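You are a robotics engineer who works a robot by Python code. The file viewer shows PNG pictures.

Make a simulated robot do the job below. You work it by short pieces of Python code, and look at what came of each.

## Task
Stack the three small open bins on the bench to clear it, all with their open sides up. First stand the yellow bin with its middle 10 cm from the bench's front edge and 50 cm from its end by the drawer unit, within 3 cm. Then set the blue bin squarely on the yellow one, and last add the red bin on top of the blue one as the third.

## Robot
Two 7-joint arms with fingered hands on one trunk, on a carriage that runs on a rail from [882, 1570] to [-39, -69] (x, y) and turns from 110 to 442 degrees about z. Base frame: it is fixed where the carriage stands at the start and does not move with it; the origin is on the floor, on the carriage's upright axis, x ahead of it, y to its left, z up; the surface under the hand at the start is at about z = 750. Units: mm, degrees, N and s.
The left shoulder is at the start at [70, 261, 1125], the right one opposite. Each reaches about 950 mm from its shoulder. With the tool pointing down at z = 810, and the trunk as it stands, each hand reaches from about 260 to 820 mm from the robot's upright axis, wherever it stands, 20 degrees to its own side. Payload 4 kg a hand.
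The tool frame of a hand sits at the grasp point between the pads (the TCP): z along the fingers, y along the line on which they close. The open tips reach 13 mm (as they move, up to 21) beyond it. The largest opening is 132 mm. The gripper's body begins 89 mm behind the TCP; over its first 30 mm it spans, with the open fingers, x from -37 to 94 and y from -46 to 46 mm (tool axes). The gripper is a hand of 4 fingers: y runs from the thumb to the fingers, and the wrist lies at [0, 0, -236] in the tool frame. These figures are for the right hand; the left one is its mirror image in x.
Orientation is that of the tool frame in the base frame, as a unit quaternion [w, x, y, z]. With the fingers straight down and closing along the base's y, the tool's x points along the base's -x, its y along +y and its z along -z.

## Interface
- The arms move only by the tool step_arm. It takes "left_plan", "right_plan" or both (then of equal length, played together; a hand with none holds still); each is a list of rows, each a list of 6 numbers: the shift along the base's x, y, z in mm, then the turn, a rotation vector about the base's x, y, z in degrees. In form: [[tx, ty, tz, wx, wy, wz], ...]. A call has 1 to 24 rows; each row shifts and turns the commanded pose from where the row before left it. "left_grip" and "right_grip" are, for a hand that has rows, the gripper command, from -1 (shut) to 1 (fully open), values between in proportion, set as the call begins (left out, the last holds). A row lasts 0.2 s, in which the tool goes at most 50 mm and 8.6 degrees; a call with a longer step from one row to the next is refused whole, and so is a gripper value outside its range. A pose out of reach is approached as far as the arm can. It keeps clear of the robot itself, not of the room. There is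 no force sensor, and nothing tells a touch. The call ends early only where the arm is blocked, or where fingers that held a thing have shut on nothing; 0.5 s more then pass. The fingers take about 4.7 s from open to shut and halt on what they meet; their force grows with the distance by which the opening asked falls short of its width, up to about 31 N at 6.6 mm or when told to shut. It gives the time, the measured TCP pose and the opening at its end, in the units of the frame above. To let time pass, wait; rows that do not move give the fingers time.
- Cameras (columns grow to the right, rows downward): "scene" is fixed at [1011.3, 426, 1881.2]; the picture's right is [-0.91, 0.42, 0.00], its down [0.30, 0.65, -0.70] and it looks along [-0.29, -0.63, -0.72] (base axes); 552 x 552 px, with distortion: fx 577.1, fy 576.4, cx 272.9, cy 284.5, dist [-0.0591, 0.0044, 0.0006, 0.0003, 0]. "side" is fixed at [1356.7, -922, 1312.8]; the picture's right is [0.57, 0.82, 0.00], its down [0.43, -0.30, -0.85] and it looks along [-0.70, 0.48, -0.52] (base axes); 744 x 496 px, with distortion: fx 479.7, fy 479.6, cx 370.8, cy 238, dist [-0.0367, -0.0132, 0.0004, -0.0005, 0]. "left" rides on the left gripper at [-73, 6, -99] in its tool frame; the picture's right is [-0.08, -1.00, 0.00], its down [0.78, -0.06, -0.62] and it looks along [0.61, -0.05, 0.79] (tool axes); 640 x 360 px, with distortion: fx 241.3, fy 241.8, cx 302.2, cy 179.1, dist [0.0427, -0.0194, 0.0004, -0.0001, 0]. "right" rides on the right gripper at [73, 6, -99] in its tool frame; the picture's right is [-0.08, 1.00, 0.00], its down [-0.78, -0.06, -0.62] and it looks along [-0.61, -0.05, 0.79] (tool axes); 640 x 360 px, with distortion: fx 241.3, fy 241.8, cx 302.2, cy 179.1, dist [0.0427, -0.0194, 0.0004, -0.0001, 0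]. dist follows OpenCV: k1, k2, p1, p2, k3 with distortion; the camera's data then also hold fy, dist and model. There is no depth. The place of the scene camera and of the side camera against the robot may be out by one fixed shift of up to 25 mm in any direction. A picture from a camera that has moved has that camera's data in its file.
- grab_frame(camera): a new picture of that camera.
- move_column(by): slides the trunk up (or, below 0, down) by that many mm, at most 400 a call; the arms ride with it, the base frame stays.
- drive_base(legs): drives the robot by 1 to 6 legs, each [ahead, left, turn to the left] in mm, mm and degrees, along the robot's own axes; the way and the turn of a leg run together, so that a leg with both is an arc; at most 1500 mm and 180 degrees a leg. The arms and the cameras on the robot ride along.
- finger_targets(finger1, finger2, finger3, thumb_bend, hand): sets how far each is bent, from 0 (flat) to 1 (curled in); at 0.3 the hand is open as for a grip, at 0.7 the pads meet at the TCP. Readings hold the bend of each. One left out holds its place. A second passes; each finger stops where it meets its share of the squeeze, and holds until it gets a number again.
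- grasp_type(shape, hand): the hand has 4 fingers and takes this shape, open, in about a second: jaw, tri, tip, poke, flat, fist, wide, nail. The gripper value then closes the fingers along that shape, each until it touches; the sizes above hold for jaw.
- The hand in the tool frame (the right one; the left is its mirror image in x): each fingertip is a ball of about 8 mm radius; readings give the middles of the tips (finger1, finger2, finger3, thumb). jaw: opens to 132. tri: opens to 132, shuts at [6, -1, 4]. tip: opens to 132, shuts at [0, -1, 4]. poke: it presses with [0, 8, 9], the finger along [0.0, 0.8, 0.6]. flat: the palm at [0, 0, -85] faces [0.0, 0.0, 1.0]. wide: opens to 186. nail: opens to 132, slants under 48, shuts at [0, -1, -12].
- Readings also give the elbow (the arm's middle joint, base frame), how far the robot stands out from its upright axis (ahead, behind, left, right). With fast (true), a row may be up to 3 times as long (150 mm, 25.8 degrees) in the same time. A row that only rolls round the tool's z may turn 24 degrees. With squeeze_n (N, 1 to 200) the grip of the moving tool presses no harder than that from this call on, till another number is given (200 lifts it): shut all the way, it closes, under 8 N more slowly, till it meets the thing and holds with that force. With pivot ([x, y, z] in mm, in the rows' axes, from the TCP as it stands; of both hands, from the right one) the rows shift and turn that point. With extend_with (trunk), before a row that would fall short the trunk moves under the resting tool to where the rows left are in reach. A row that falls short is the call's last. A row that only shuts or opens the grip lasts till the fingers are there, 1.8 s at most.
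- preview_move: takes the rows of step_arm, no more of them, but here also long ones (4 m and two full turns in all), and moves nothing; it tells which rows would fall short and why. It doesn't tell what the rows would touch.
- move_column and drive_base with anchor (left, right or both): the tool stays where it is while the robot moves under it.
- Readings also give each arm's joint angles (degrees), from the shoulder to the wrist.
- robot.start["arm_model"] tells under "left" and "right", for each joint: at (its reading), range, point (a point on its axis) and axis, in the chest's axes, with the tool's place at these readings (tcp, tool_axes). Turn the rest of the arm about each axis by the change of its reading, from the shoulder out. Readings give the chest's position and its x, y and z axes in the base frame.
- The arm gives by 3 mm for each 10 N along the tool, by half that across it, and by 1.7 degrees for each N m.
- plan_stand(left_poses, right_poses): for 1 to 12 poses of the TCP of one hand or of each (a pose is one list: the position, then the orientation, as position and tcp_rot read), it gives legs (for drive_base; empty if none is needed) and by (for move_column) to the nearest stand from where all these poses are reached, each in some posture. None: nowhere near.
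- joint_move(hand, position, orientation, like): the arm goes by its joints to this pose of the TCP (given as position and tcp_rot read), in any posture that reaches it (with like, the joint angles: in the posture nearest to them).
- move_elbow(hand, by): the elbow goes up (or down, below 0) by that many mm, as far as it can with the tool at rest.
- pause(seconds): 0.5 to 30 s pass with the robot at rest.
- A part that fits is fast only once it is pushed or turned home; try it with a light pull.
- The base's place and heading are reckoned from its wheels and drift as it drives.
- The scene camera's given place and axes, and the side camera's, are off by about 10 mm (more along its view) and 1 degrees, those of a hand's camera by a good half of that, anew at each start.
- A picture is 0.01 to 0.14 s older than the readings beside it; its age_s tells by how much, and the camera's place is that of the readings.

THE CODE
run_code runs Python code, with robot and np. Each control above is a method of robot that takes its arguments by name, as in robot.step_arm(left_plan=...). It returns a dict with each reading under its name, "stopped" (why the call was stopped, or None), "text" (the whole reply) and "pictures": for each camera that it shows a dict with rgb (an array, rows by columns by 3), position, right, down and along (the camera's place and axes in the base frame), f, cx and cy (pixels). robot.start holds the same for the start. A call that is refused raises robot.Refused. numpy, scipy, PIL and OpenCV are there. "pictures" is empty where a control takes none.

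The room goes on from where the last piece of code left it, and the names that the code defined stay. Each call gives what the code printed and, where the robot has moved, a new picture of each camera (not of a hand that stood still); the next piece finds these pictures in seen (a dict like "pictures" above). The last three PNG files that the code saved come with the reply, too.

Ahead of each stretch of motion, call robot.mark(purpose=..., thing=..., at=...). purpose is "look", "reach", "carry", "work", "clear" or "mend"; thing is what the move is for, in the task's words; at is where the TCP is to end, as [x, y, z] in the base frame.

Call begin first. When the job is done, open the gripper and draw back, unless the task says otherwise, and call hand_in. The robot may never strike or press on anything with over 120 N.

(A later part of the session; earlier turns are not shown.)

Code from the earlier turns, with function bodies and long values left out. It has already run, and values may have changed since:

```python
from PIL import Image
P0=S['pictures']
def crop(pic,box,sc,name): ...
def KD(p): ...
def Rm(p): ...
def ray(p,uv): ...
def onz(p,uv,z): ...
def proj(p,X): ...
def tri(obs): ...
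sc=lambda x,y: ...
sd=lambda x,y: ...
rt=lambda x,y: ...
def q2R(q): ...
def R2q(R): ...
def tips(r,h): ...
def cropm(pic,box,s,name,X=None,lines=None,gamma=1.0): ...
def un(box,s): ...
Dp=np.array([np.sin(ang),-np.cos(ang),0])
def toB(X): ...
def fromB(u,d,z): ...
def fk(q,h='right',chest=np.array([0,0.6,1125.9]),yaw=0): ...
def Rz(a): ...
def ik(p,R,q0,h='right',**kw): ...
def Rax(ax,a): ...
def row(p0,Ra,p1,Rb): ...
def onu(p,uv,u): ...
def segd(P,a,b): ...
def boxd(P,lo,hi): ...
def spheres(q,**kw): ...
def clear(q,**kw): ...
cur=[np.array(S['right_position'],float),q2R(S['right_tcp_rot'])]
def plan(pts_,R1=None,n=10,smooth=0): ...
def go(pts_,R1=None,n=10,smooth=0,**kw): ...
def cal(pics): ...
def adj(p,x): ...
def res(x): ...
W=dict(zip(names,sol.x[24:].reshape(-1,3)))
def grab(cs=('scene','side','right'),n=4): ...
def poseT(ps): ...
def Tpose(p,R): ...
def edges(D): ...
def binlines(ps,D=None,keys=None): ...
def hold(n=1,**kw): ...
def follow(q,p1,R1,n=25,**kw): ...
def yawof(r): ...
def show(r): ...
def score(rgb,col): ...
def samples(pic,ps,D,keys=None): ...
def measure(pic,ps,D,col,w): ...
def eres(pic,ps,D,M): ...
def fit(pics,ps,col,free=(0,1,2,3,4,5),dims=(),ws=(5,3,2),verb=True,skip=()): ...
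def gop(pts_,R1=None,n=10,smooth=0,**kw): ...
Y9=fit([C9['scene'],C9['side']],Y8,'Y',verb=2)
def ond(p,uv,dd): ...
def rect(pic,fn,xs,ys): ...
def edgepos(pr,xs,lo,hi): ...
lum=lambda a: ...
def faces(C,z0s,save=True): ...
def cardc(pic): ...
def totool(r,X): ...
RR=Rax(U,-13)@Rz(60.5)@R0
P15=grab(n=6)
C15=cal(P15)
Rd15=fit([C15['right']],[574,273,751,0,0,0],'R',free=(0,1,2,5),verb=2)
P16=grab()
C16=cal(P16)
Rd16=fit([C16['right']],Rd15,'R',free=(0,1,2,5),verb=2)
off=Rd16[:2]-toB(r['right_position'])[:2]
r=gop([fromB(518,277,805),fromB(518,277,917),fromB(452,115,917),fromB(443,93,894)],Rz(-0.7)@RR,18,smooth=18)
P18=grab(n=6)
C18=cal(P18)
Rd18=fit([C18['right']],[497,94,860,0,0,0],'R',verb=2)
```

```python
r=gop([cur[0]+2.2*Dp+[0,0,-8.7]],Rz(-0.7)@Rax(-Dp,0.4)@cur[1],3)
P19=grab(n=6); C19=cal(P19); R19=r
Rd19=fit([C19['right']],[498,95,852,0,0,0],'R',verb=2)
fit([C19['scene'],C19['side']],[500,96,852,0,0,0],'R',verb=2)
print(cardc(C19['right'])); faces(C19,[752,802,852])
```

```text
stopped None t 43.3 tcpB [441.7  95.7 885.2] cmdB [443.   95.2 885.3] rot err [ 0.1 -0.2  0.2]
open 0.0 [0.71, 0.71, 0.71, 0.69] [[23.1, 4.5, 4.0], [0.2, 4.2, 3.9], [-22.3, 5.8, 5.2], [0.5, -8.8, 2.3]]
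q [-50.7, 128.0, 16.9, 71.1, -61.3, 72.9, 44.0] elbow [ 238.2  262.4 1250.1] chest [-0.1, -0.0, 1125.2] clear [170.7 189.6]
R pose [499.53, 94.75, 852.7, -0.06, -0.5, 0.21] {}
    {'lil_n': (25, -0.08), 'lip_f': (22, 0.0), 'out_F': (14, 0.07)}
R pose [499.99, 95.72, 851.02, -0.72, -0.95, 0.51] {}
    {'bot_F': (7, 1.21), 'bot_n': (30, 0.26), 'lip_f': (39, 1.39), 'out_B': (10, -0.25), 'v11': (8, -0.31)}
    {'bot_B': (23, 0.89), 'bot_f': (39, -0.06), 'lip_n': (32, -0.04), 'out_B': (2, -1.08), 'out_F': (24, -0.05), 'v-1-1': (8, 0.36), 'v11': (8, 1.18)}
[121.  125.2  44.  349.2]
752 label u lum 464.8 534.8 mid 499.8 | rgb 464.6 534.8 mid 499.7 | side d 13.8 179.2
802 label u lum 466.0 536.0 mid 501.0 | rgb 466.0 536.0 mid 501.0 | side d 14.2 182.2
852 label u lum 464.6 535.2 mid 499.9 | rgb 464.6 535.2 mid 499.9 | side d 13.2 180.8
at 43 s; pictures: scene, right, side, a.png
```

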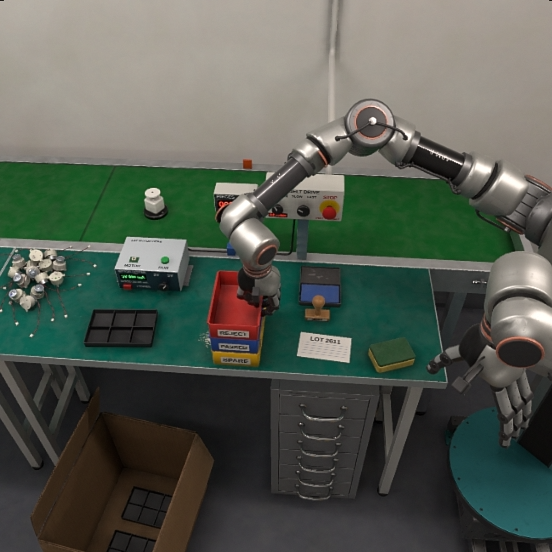

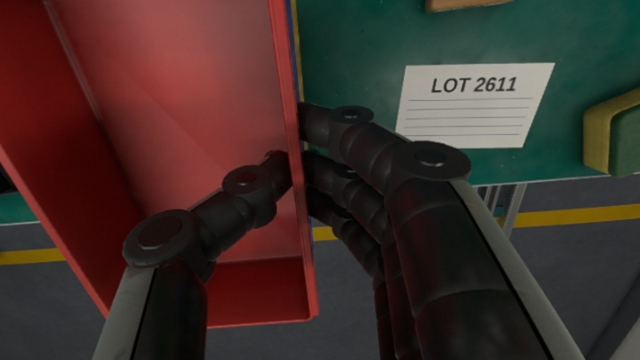

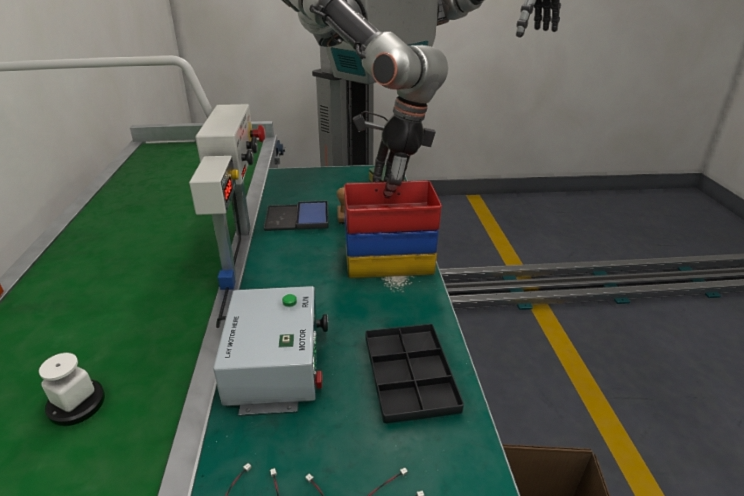

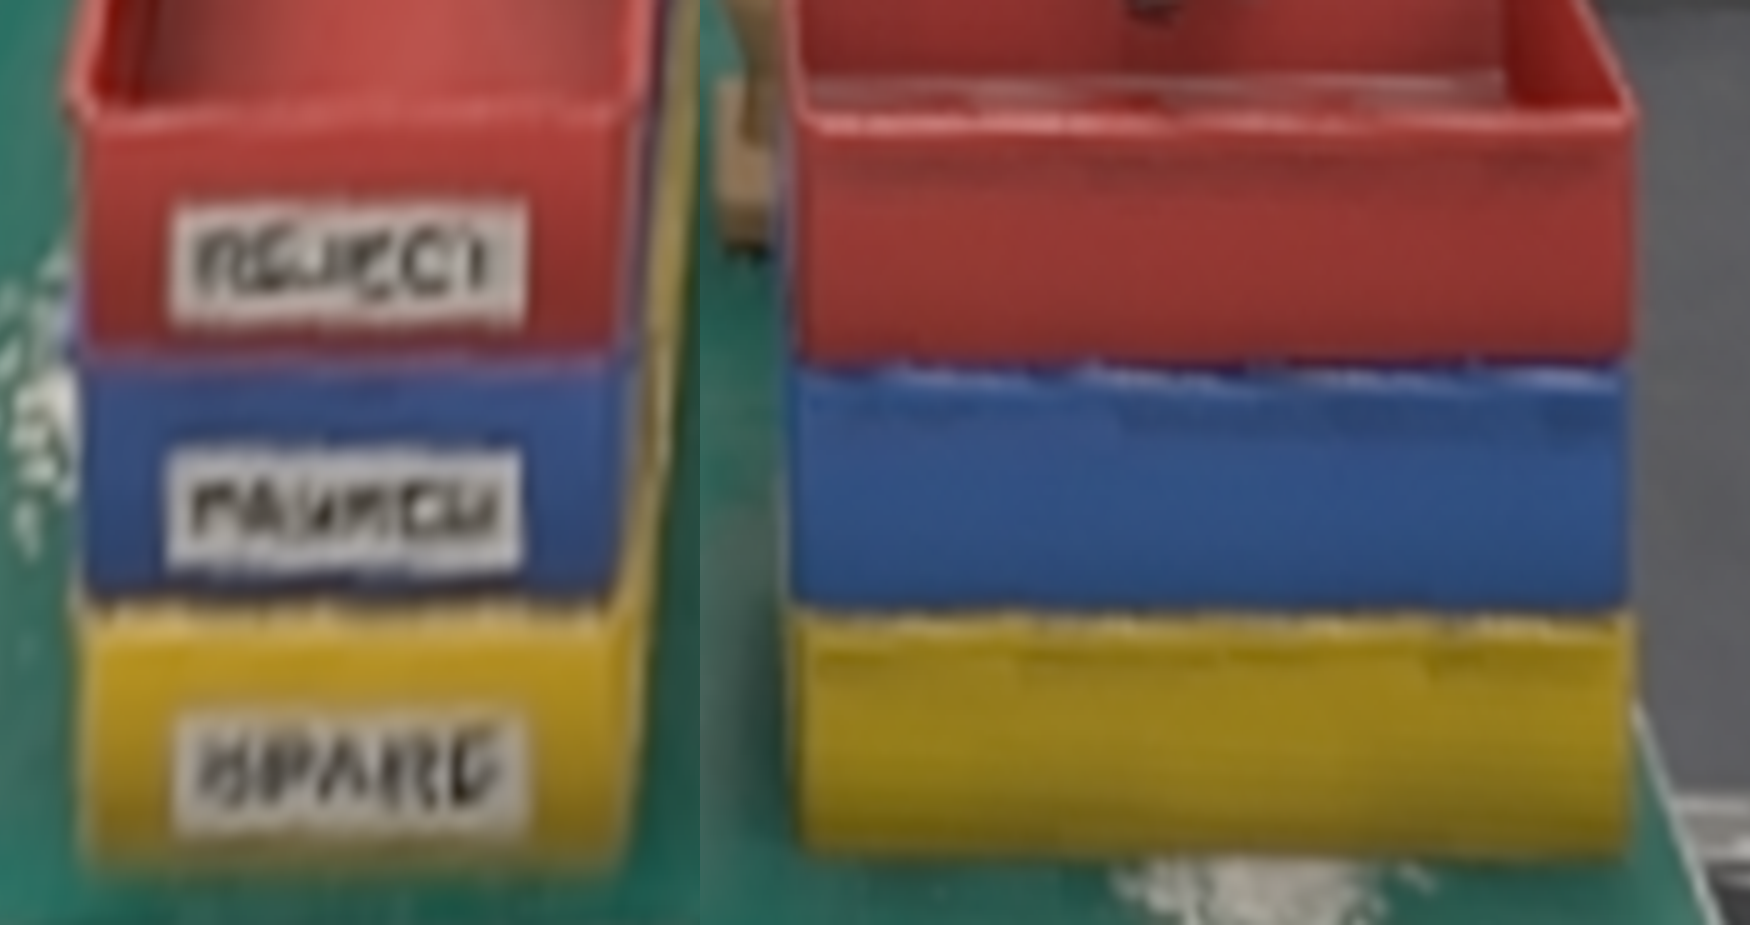

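```python
robot.mark(purpose='clear',thing='red bin',at=list(map(float,fromB(340,110,1000))))
r=hold(1,right_grip=-0.55)
P20=grab(n=6); C20=cal(P20); R20=r
fit([C20['right']],[498,95,852,0,0,0],'R',verb=2)
faces(C20,[752,802,852])
```

```text
stopped None t 44.6 tcpB [443.2  93.5 884.8] cmdB [443.   95.2 885.3] rot err [ 0.1 -0.2  0.2]
open 28.8 [0.61, 0.61, 0.61, 0.61] [[23.1, 22.6, 6.0], [0.4, 21.6, 5.3], [-22.7, 21.9, 4.6], [-0.1, -25.1, 4.0]]
q [-50.7, 128.0, 16.9, 71.2, -61.4, 72.8, 44.0] elbow [ 238.2  262.4 1250.1] chest [-0.0, -0.0, 1125.2] clear [170.7 189.7]
R pose [497.86, 95.59, 852.04, -0.1, -0.03, 0.22] {}
    {'lil_n': (34, -0.02), 'lip_f': (17, -0.03), 'out_F': (16, 0.01)}
752 label u lum 464.8 534.8 mid 499.8 | rgb 464.8 534.8 mid 499.8 | side d 13.8 179.2
802 label u lum 466.0 536.2 mid 501.1 | rgb 466.0 536.2 mid 501.1 | side d 14.2 182.2
852 label u lum 464.8 535.6 mid 500.2 | rgb 464.8 535.6 mid 500.2 | side d 13.2 180.8
at 45 s; pictures: scene, right, side, a.png
```

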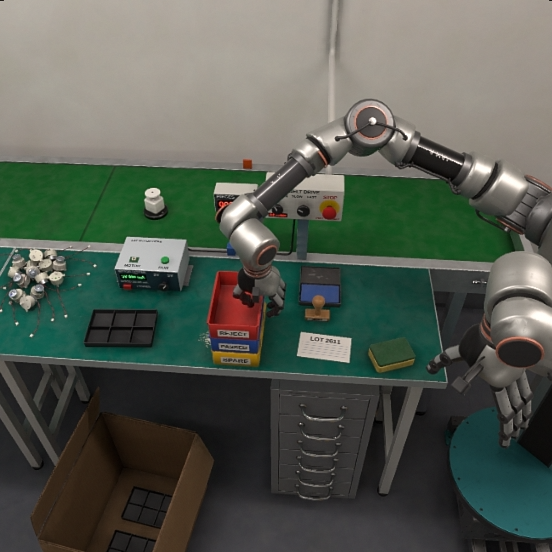

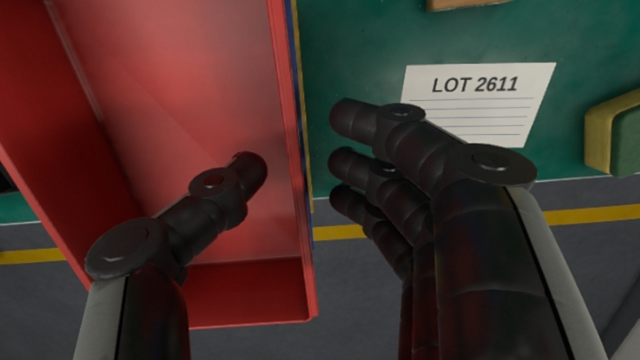

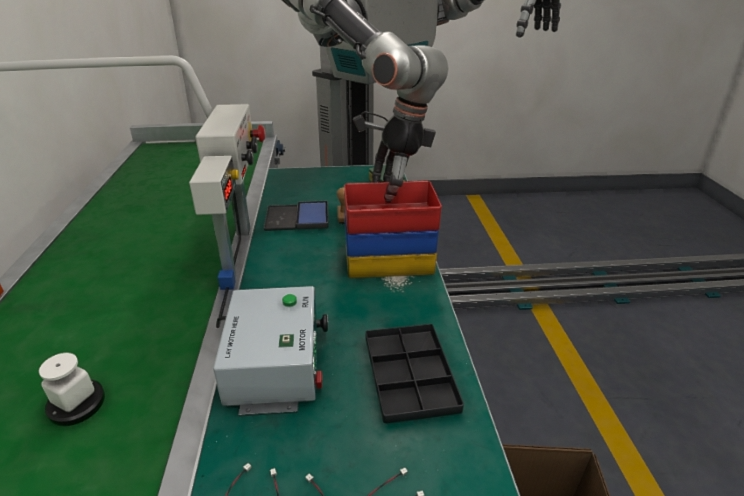

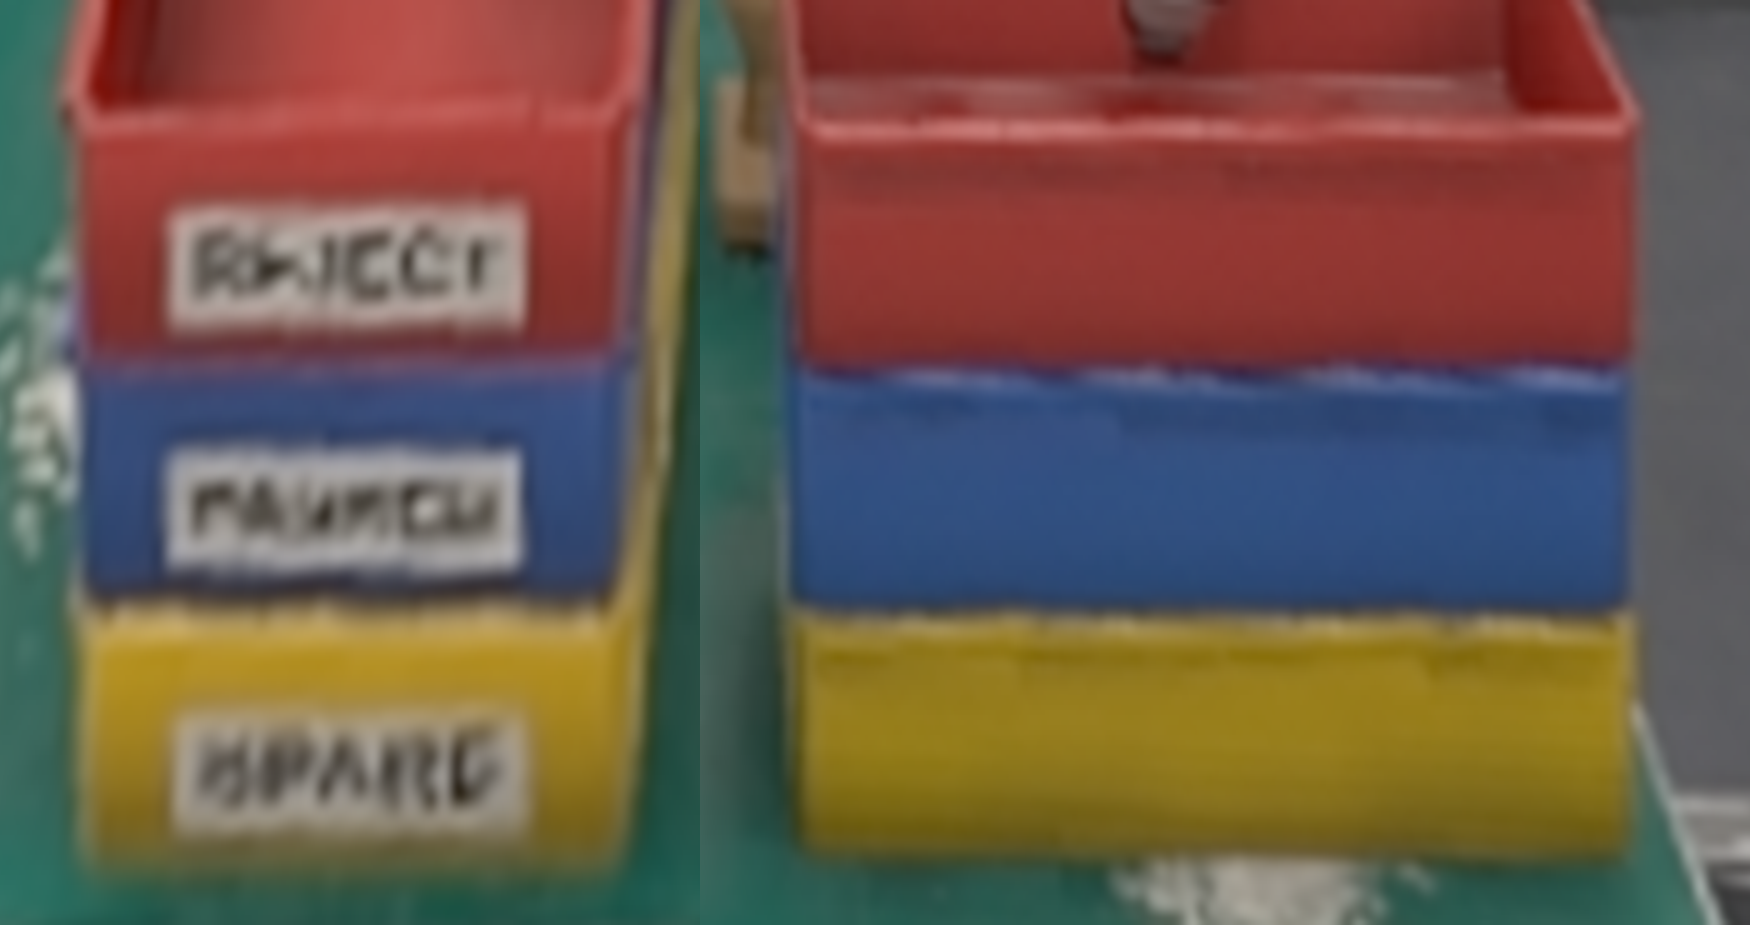

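```python
robot.mark(purpose='clear',thing='red bin',at=list(map(float,fromB(300,110,1005))))
r=gop([fromB(443,95,965),fromB(300,110,1005)],None,14,smooth=25,right_grip=1)
P21=grab(n=6); C21=cal(P21)
faces(C21,[752,802,852])
Yf=fit([C21['scene'],C21['side']],Y9,'Y',free=(0,1,5),verb=2)
fit([C21['scene'],C21['side']],[500,96,852,0,0,0],'R',verb=2)
print('corner',toB(W['corner']),'edge',toB(onz(C21['scene'],sc(270,596),751.7)),toB(onz(C21['side'],sd(1100,648),751.7)),'end',toB(onz(C21['scene'],(441,340),751.7)))
a=np.asarray(P0['scene']['rgb'])[160:400,0:460]; b=P21['scene']['rgb'][160:400,0:460]
Image.fromarray(np.vstack([a,b]).astype(np.uint8)).resize((1150,1200),Image.BICUBIC).save('b.png')
```

```text
stopped None t 47.7 tcpB [ 299.2  108.3 1004.8] cmdB [ 300.  110. 1005.] rot err [-0.1  0.  -0.3]
open 132.4 [0.3, 0.3, 0.29, 0.3] [[22.8, 74.8, 6.4], [-0.2, 73.9, 5.3], [-23.8, 75.7, 6.6], [-0.4, -75.0, 3.4]]
q [-18.2, 123.3, 10.1, 101.2, -66.0, 86.4, 62.6] elbow [ 174.6  353.8 1315.9] chest [-0.0, -0.0, 1124.7] clear [189.3 215.3]
752 label u lum 464.8 534.8 mid 499.8 | rgb 464.8 534.8 mid 499.8 | side d 13.8 179.2
802 label u lum 466.0 536.2 mid 501.1 | rgb 466.0 536.2 mid 501.1 | side d 14.2 182.2
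852 label u lum 464.8 535.6 mid 500.2 | rgb 464.8 535.6 mid 500.2 | side d 13.2 180.8
Y pose [498.48, 94.26, 752.49, 0.42, -0.82, -0.79] {}
    {'bot_F': (7, 0.49), 'bot_n': (29, -0.05), 'v11': (8, -0.22)}
    {'bot_B': (17, 0.48), 'bot_f': (39, -0.01), 'v1-1': (2, 0.37), 'v11': (8, 0.95)}
R pose [501.1, 95.74, 851.49, 0.25, -0.84, -0.43] {}
    {'bot_F': (7, 0.2), 'bot_n': (39, 0.13), 'lil_n': (9, 0.16), 'lip_f': (39, -0.04), 'lip_n': (9, 0.05), 'out_B': (24, 0.12), 'v-1-1': (3, -0.05), 'v11': (8, 0.38)}
    {'bot_B': (23, 0.41), 'bot_f': (39, 0.08), 'lip_n': (39, -0.07), 'out_B': (3, -1.03), 'out_F': (24, 0.1), 'v-1-1': (8, 0.27), 'v1-1': (1, 0.3), 'v11': (8, 0.76)}
corner [ -2.3  -1.3 751.8] edge [494.6   0.7 751.7] [536.9  -0.7 751.7] end [ -3.4 125.  751.7]
at 48 s; pictures: scene, right, side, a.png, b.png
```

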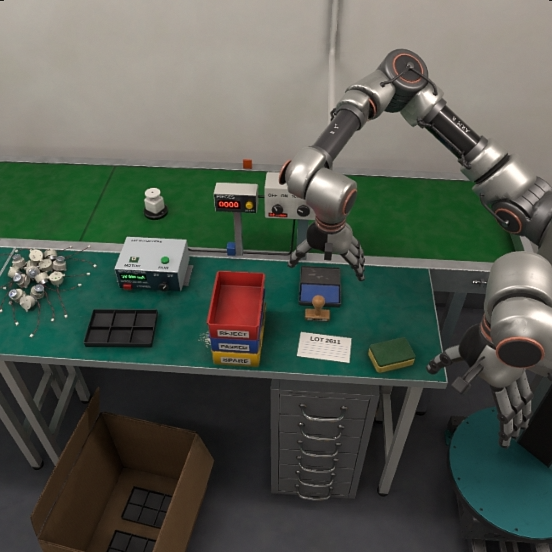

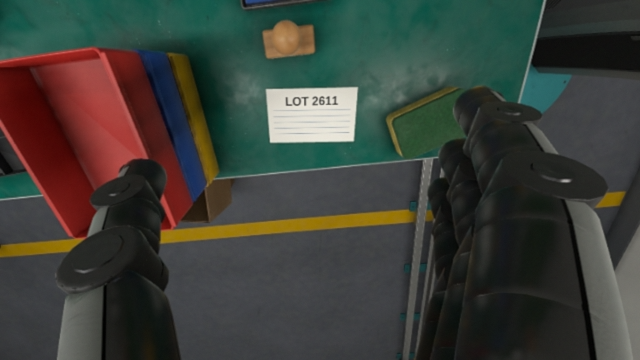

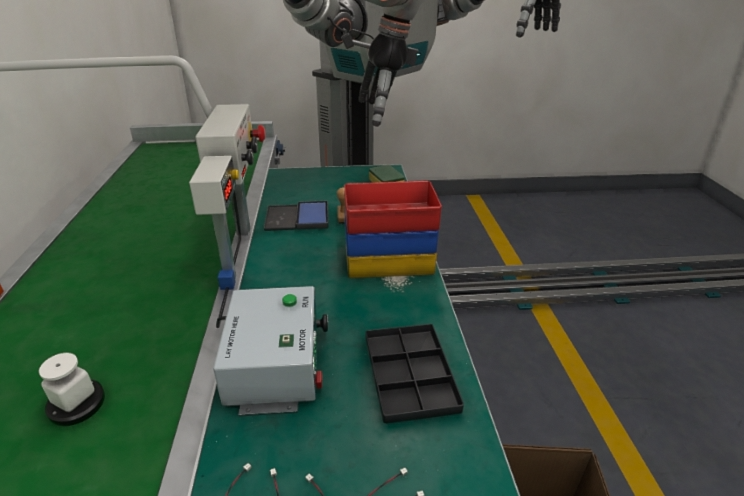

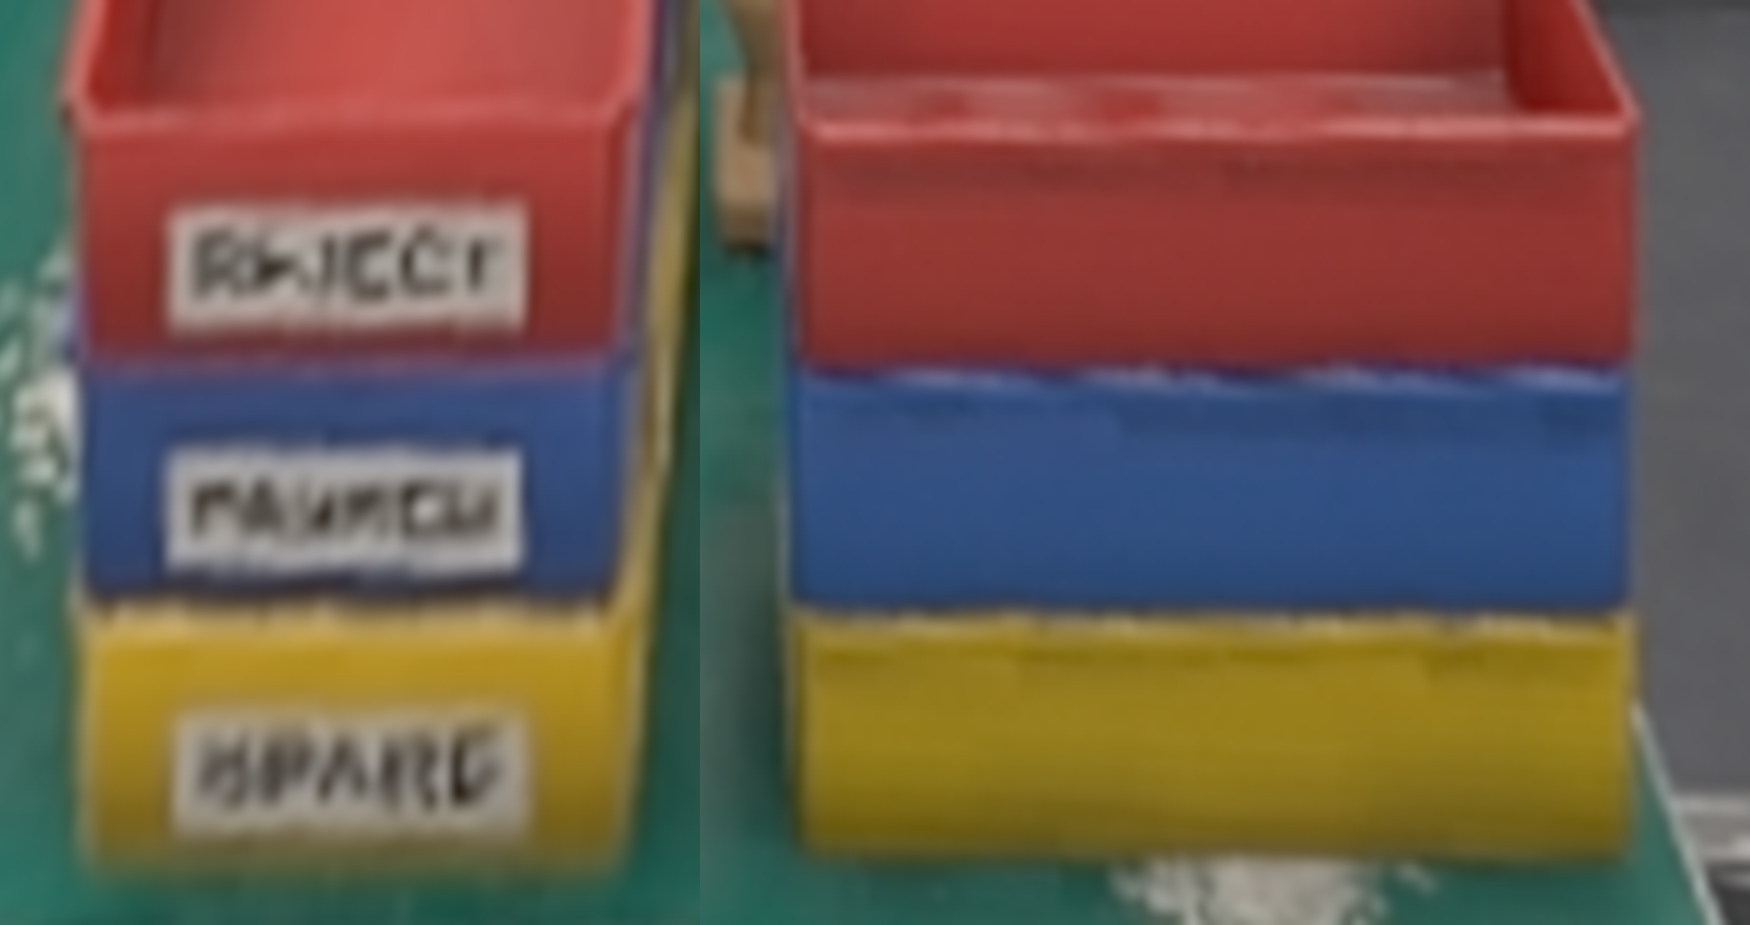

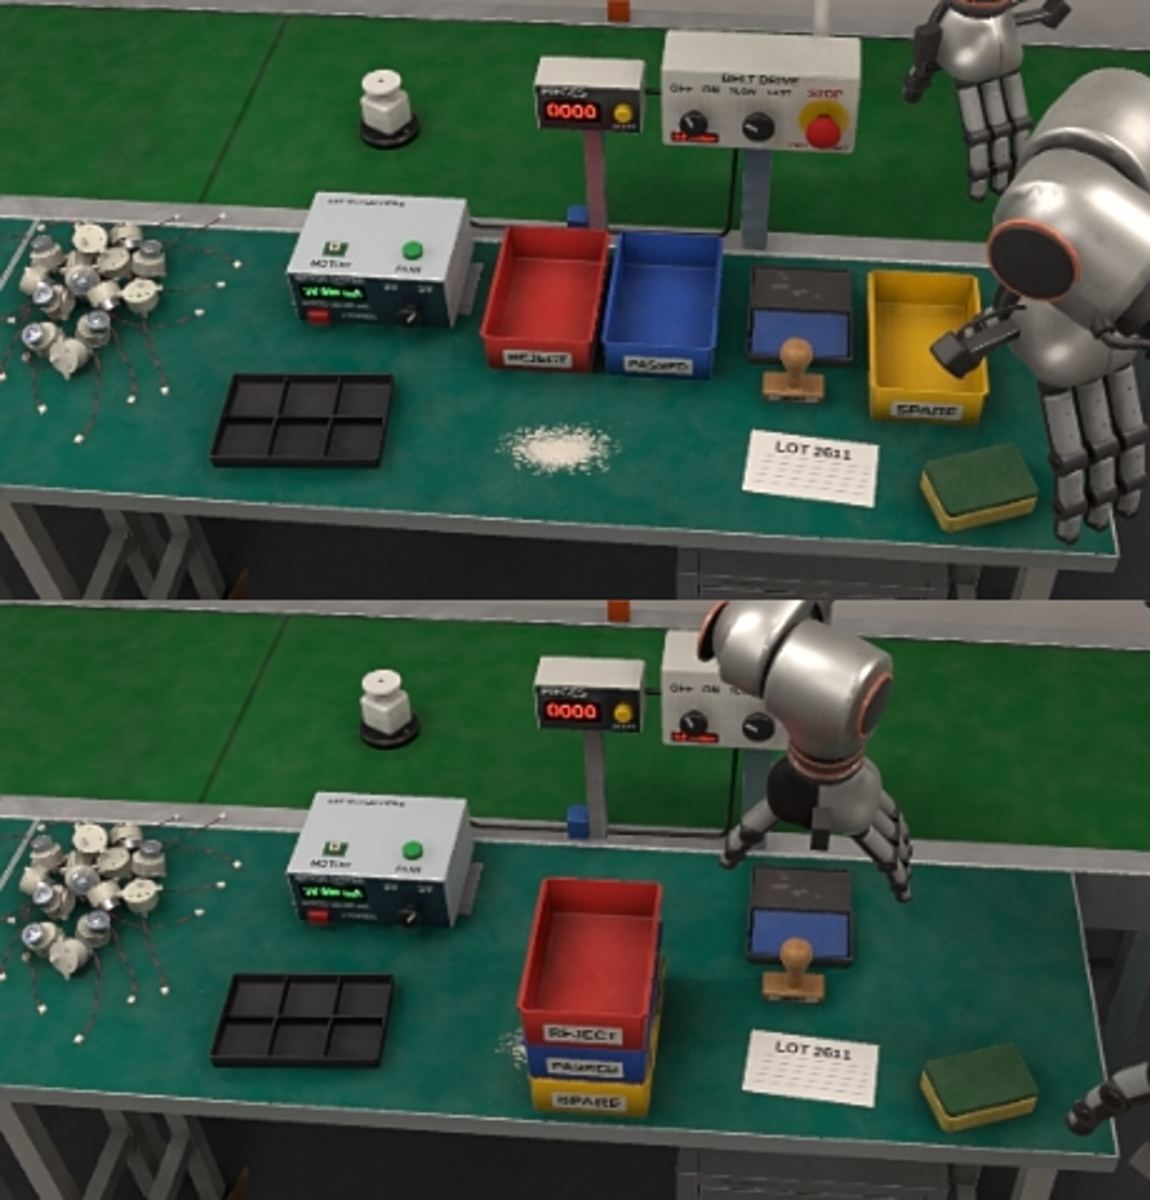

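Request:
hand_in()

```text
Handed in.
```

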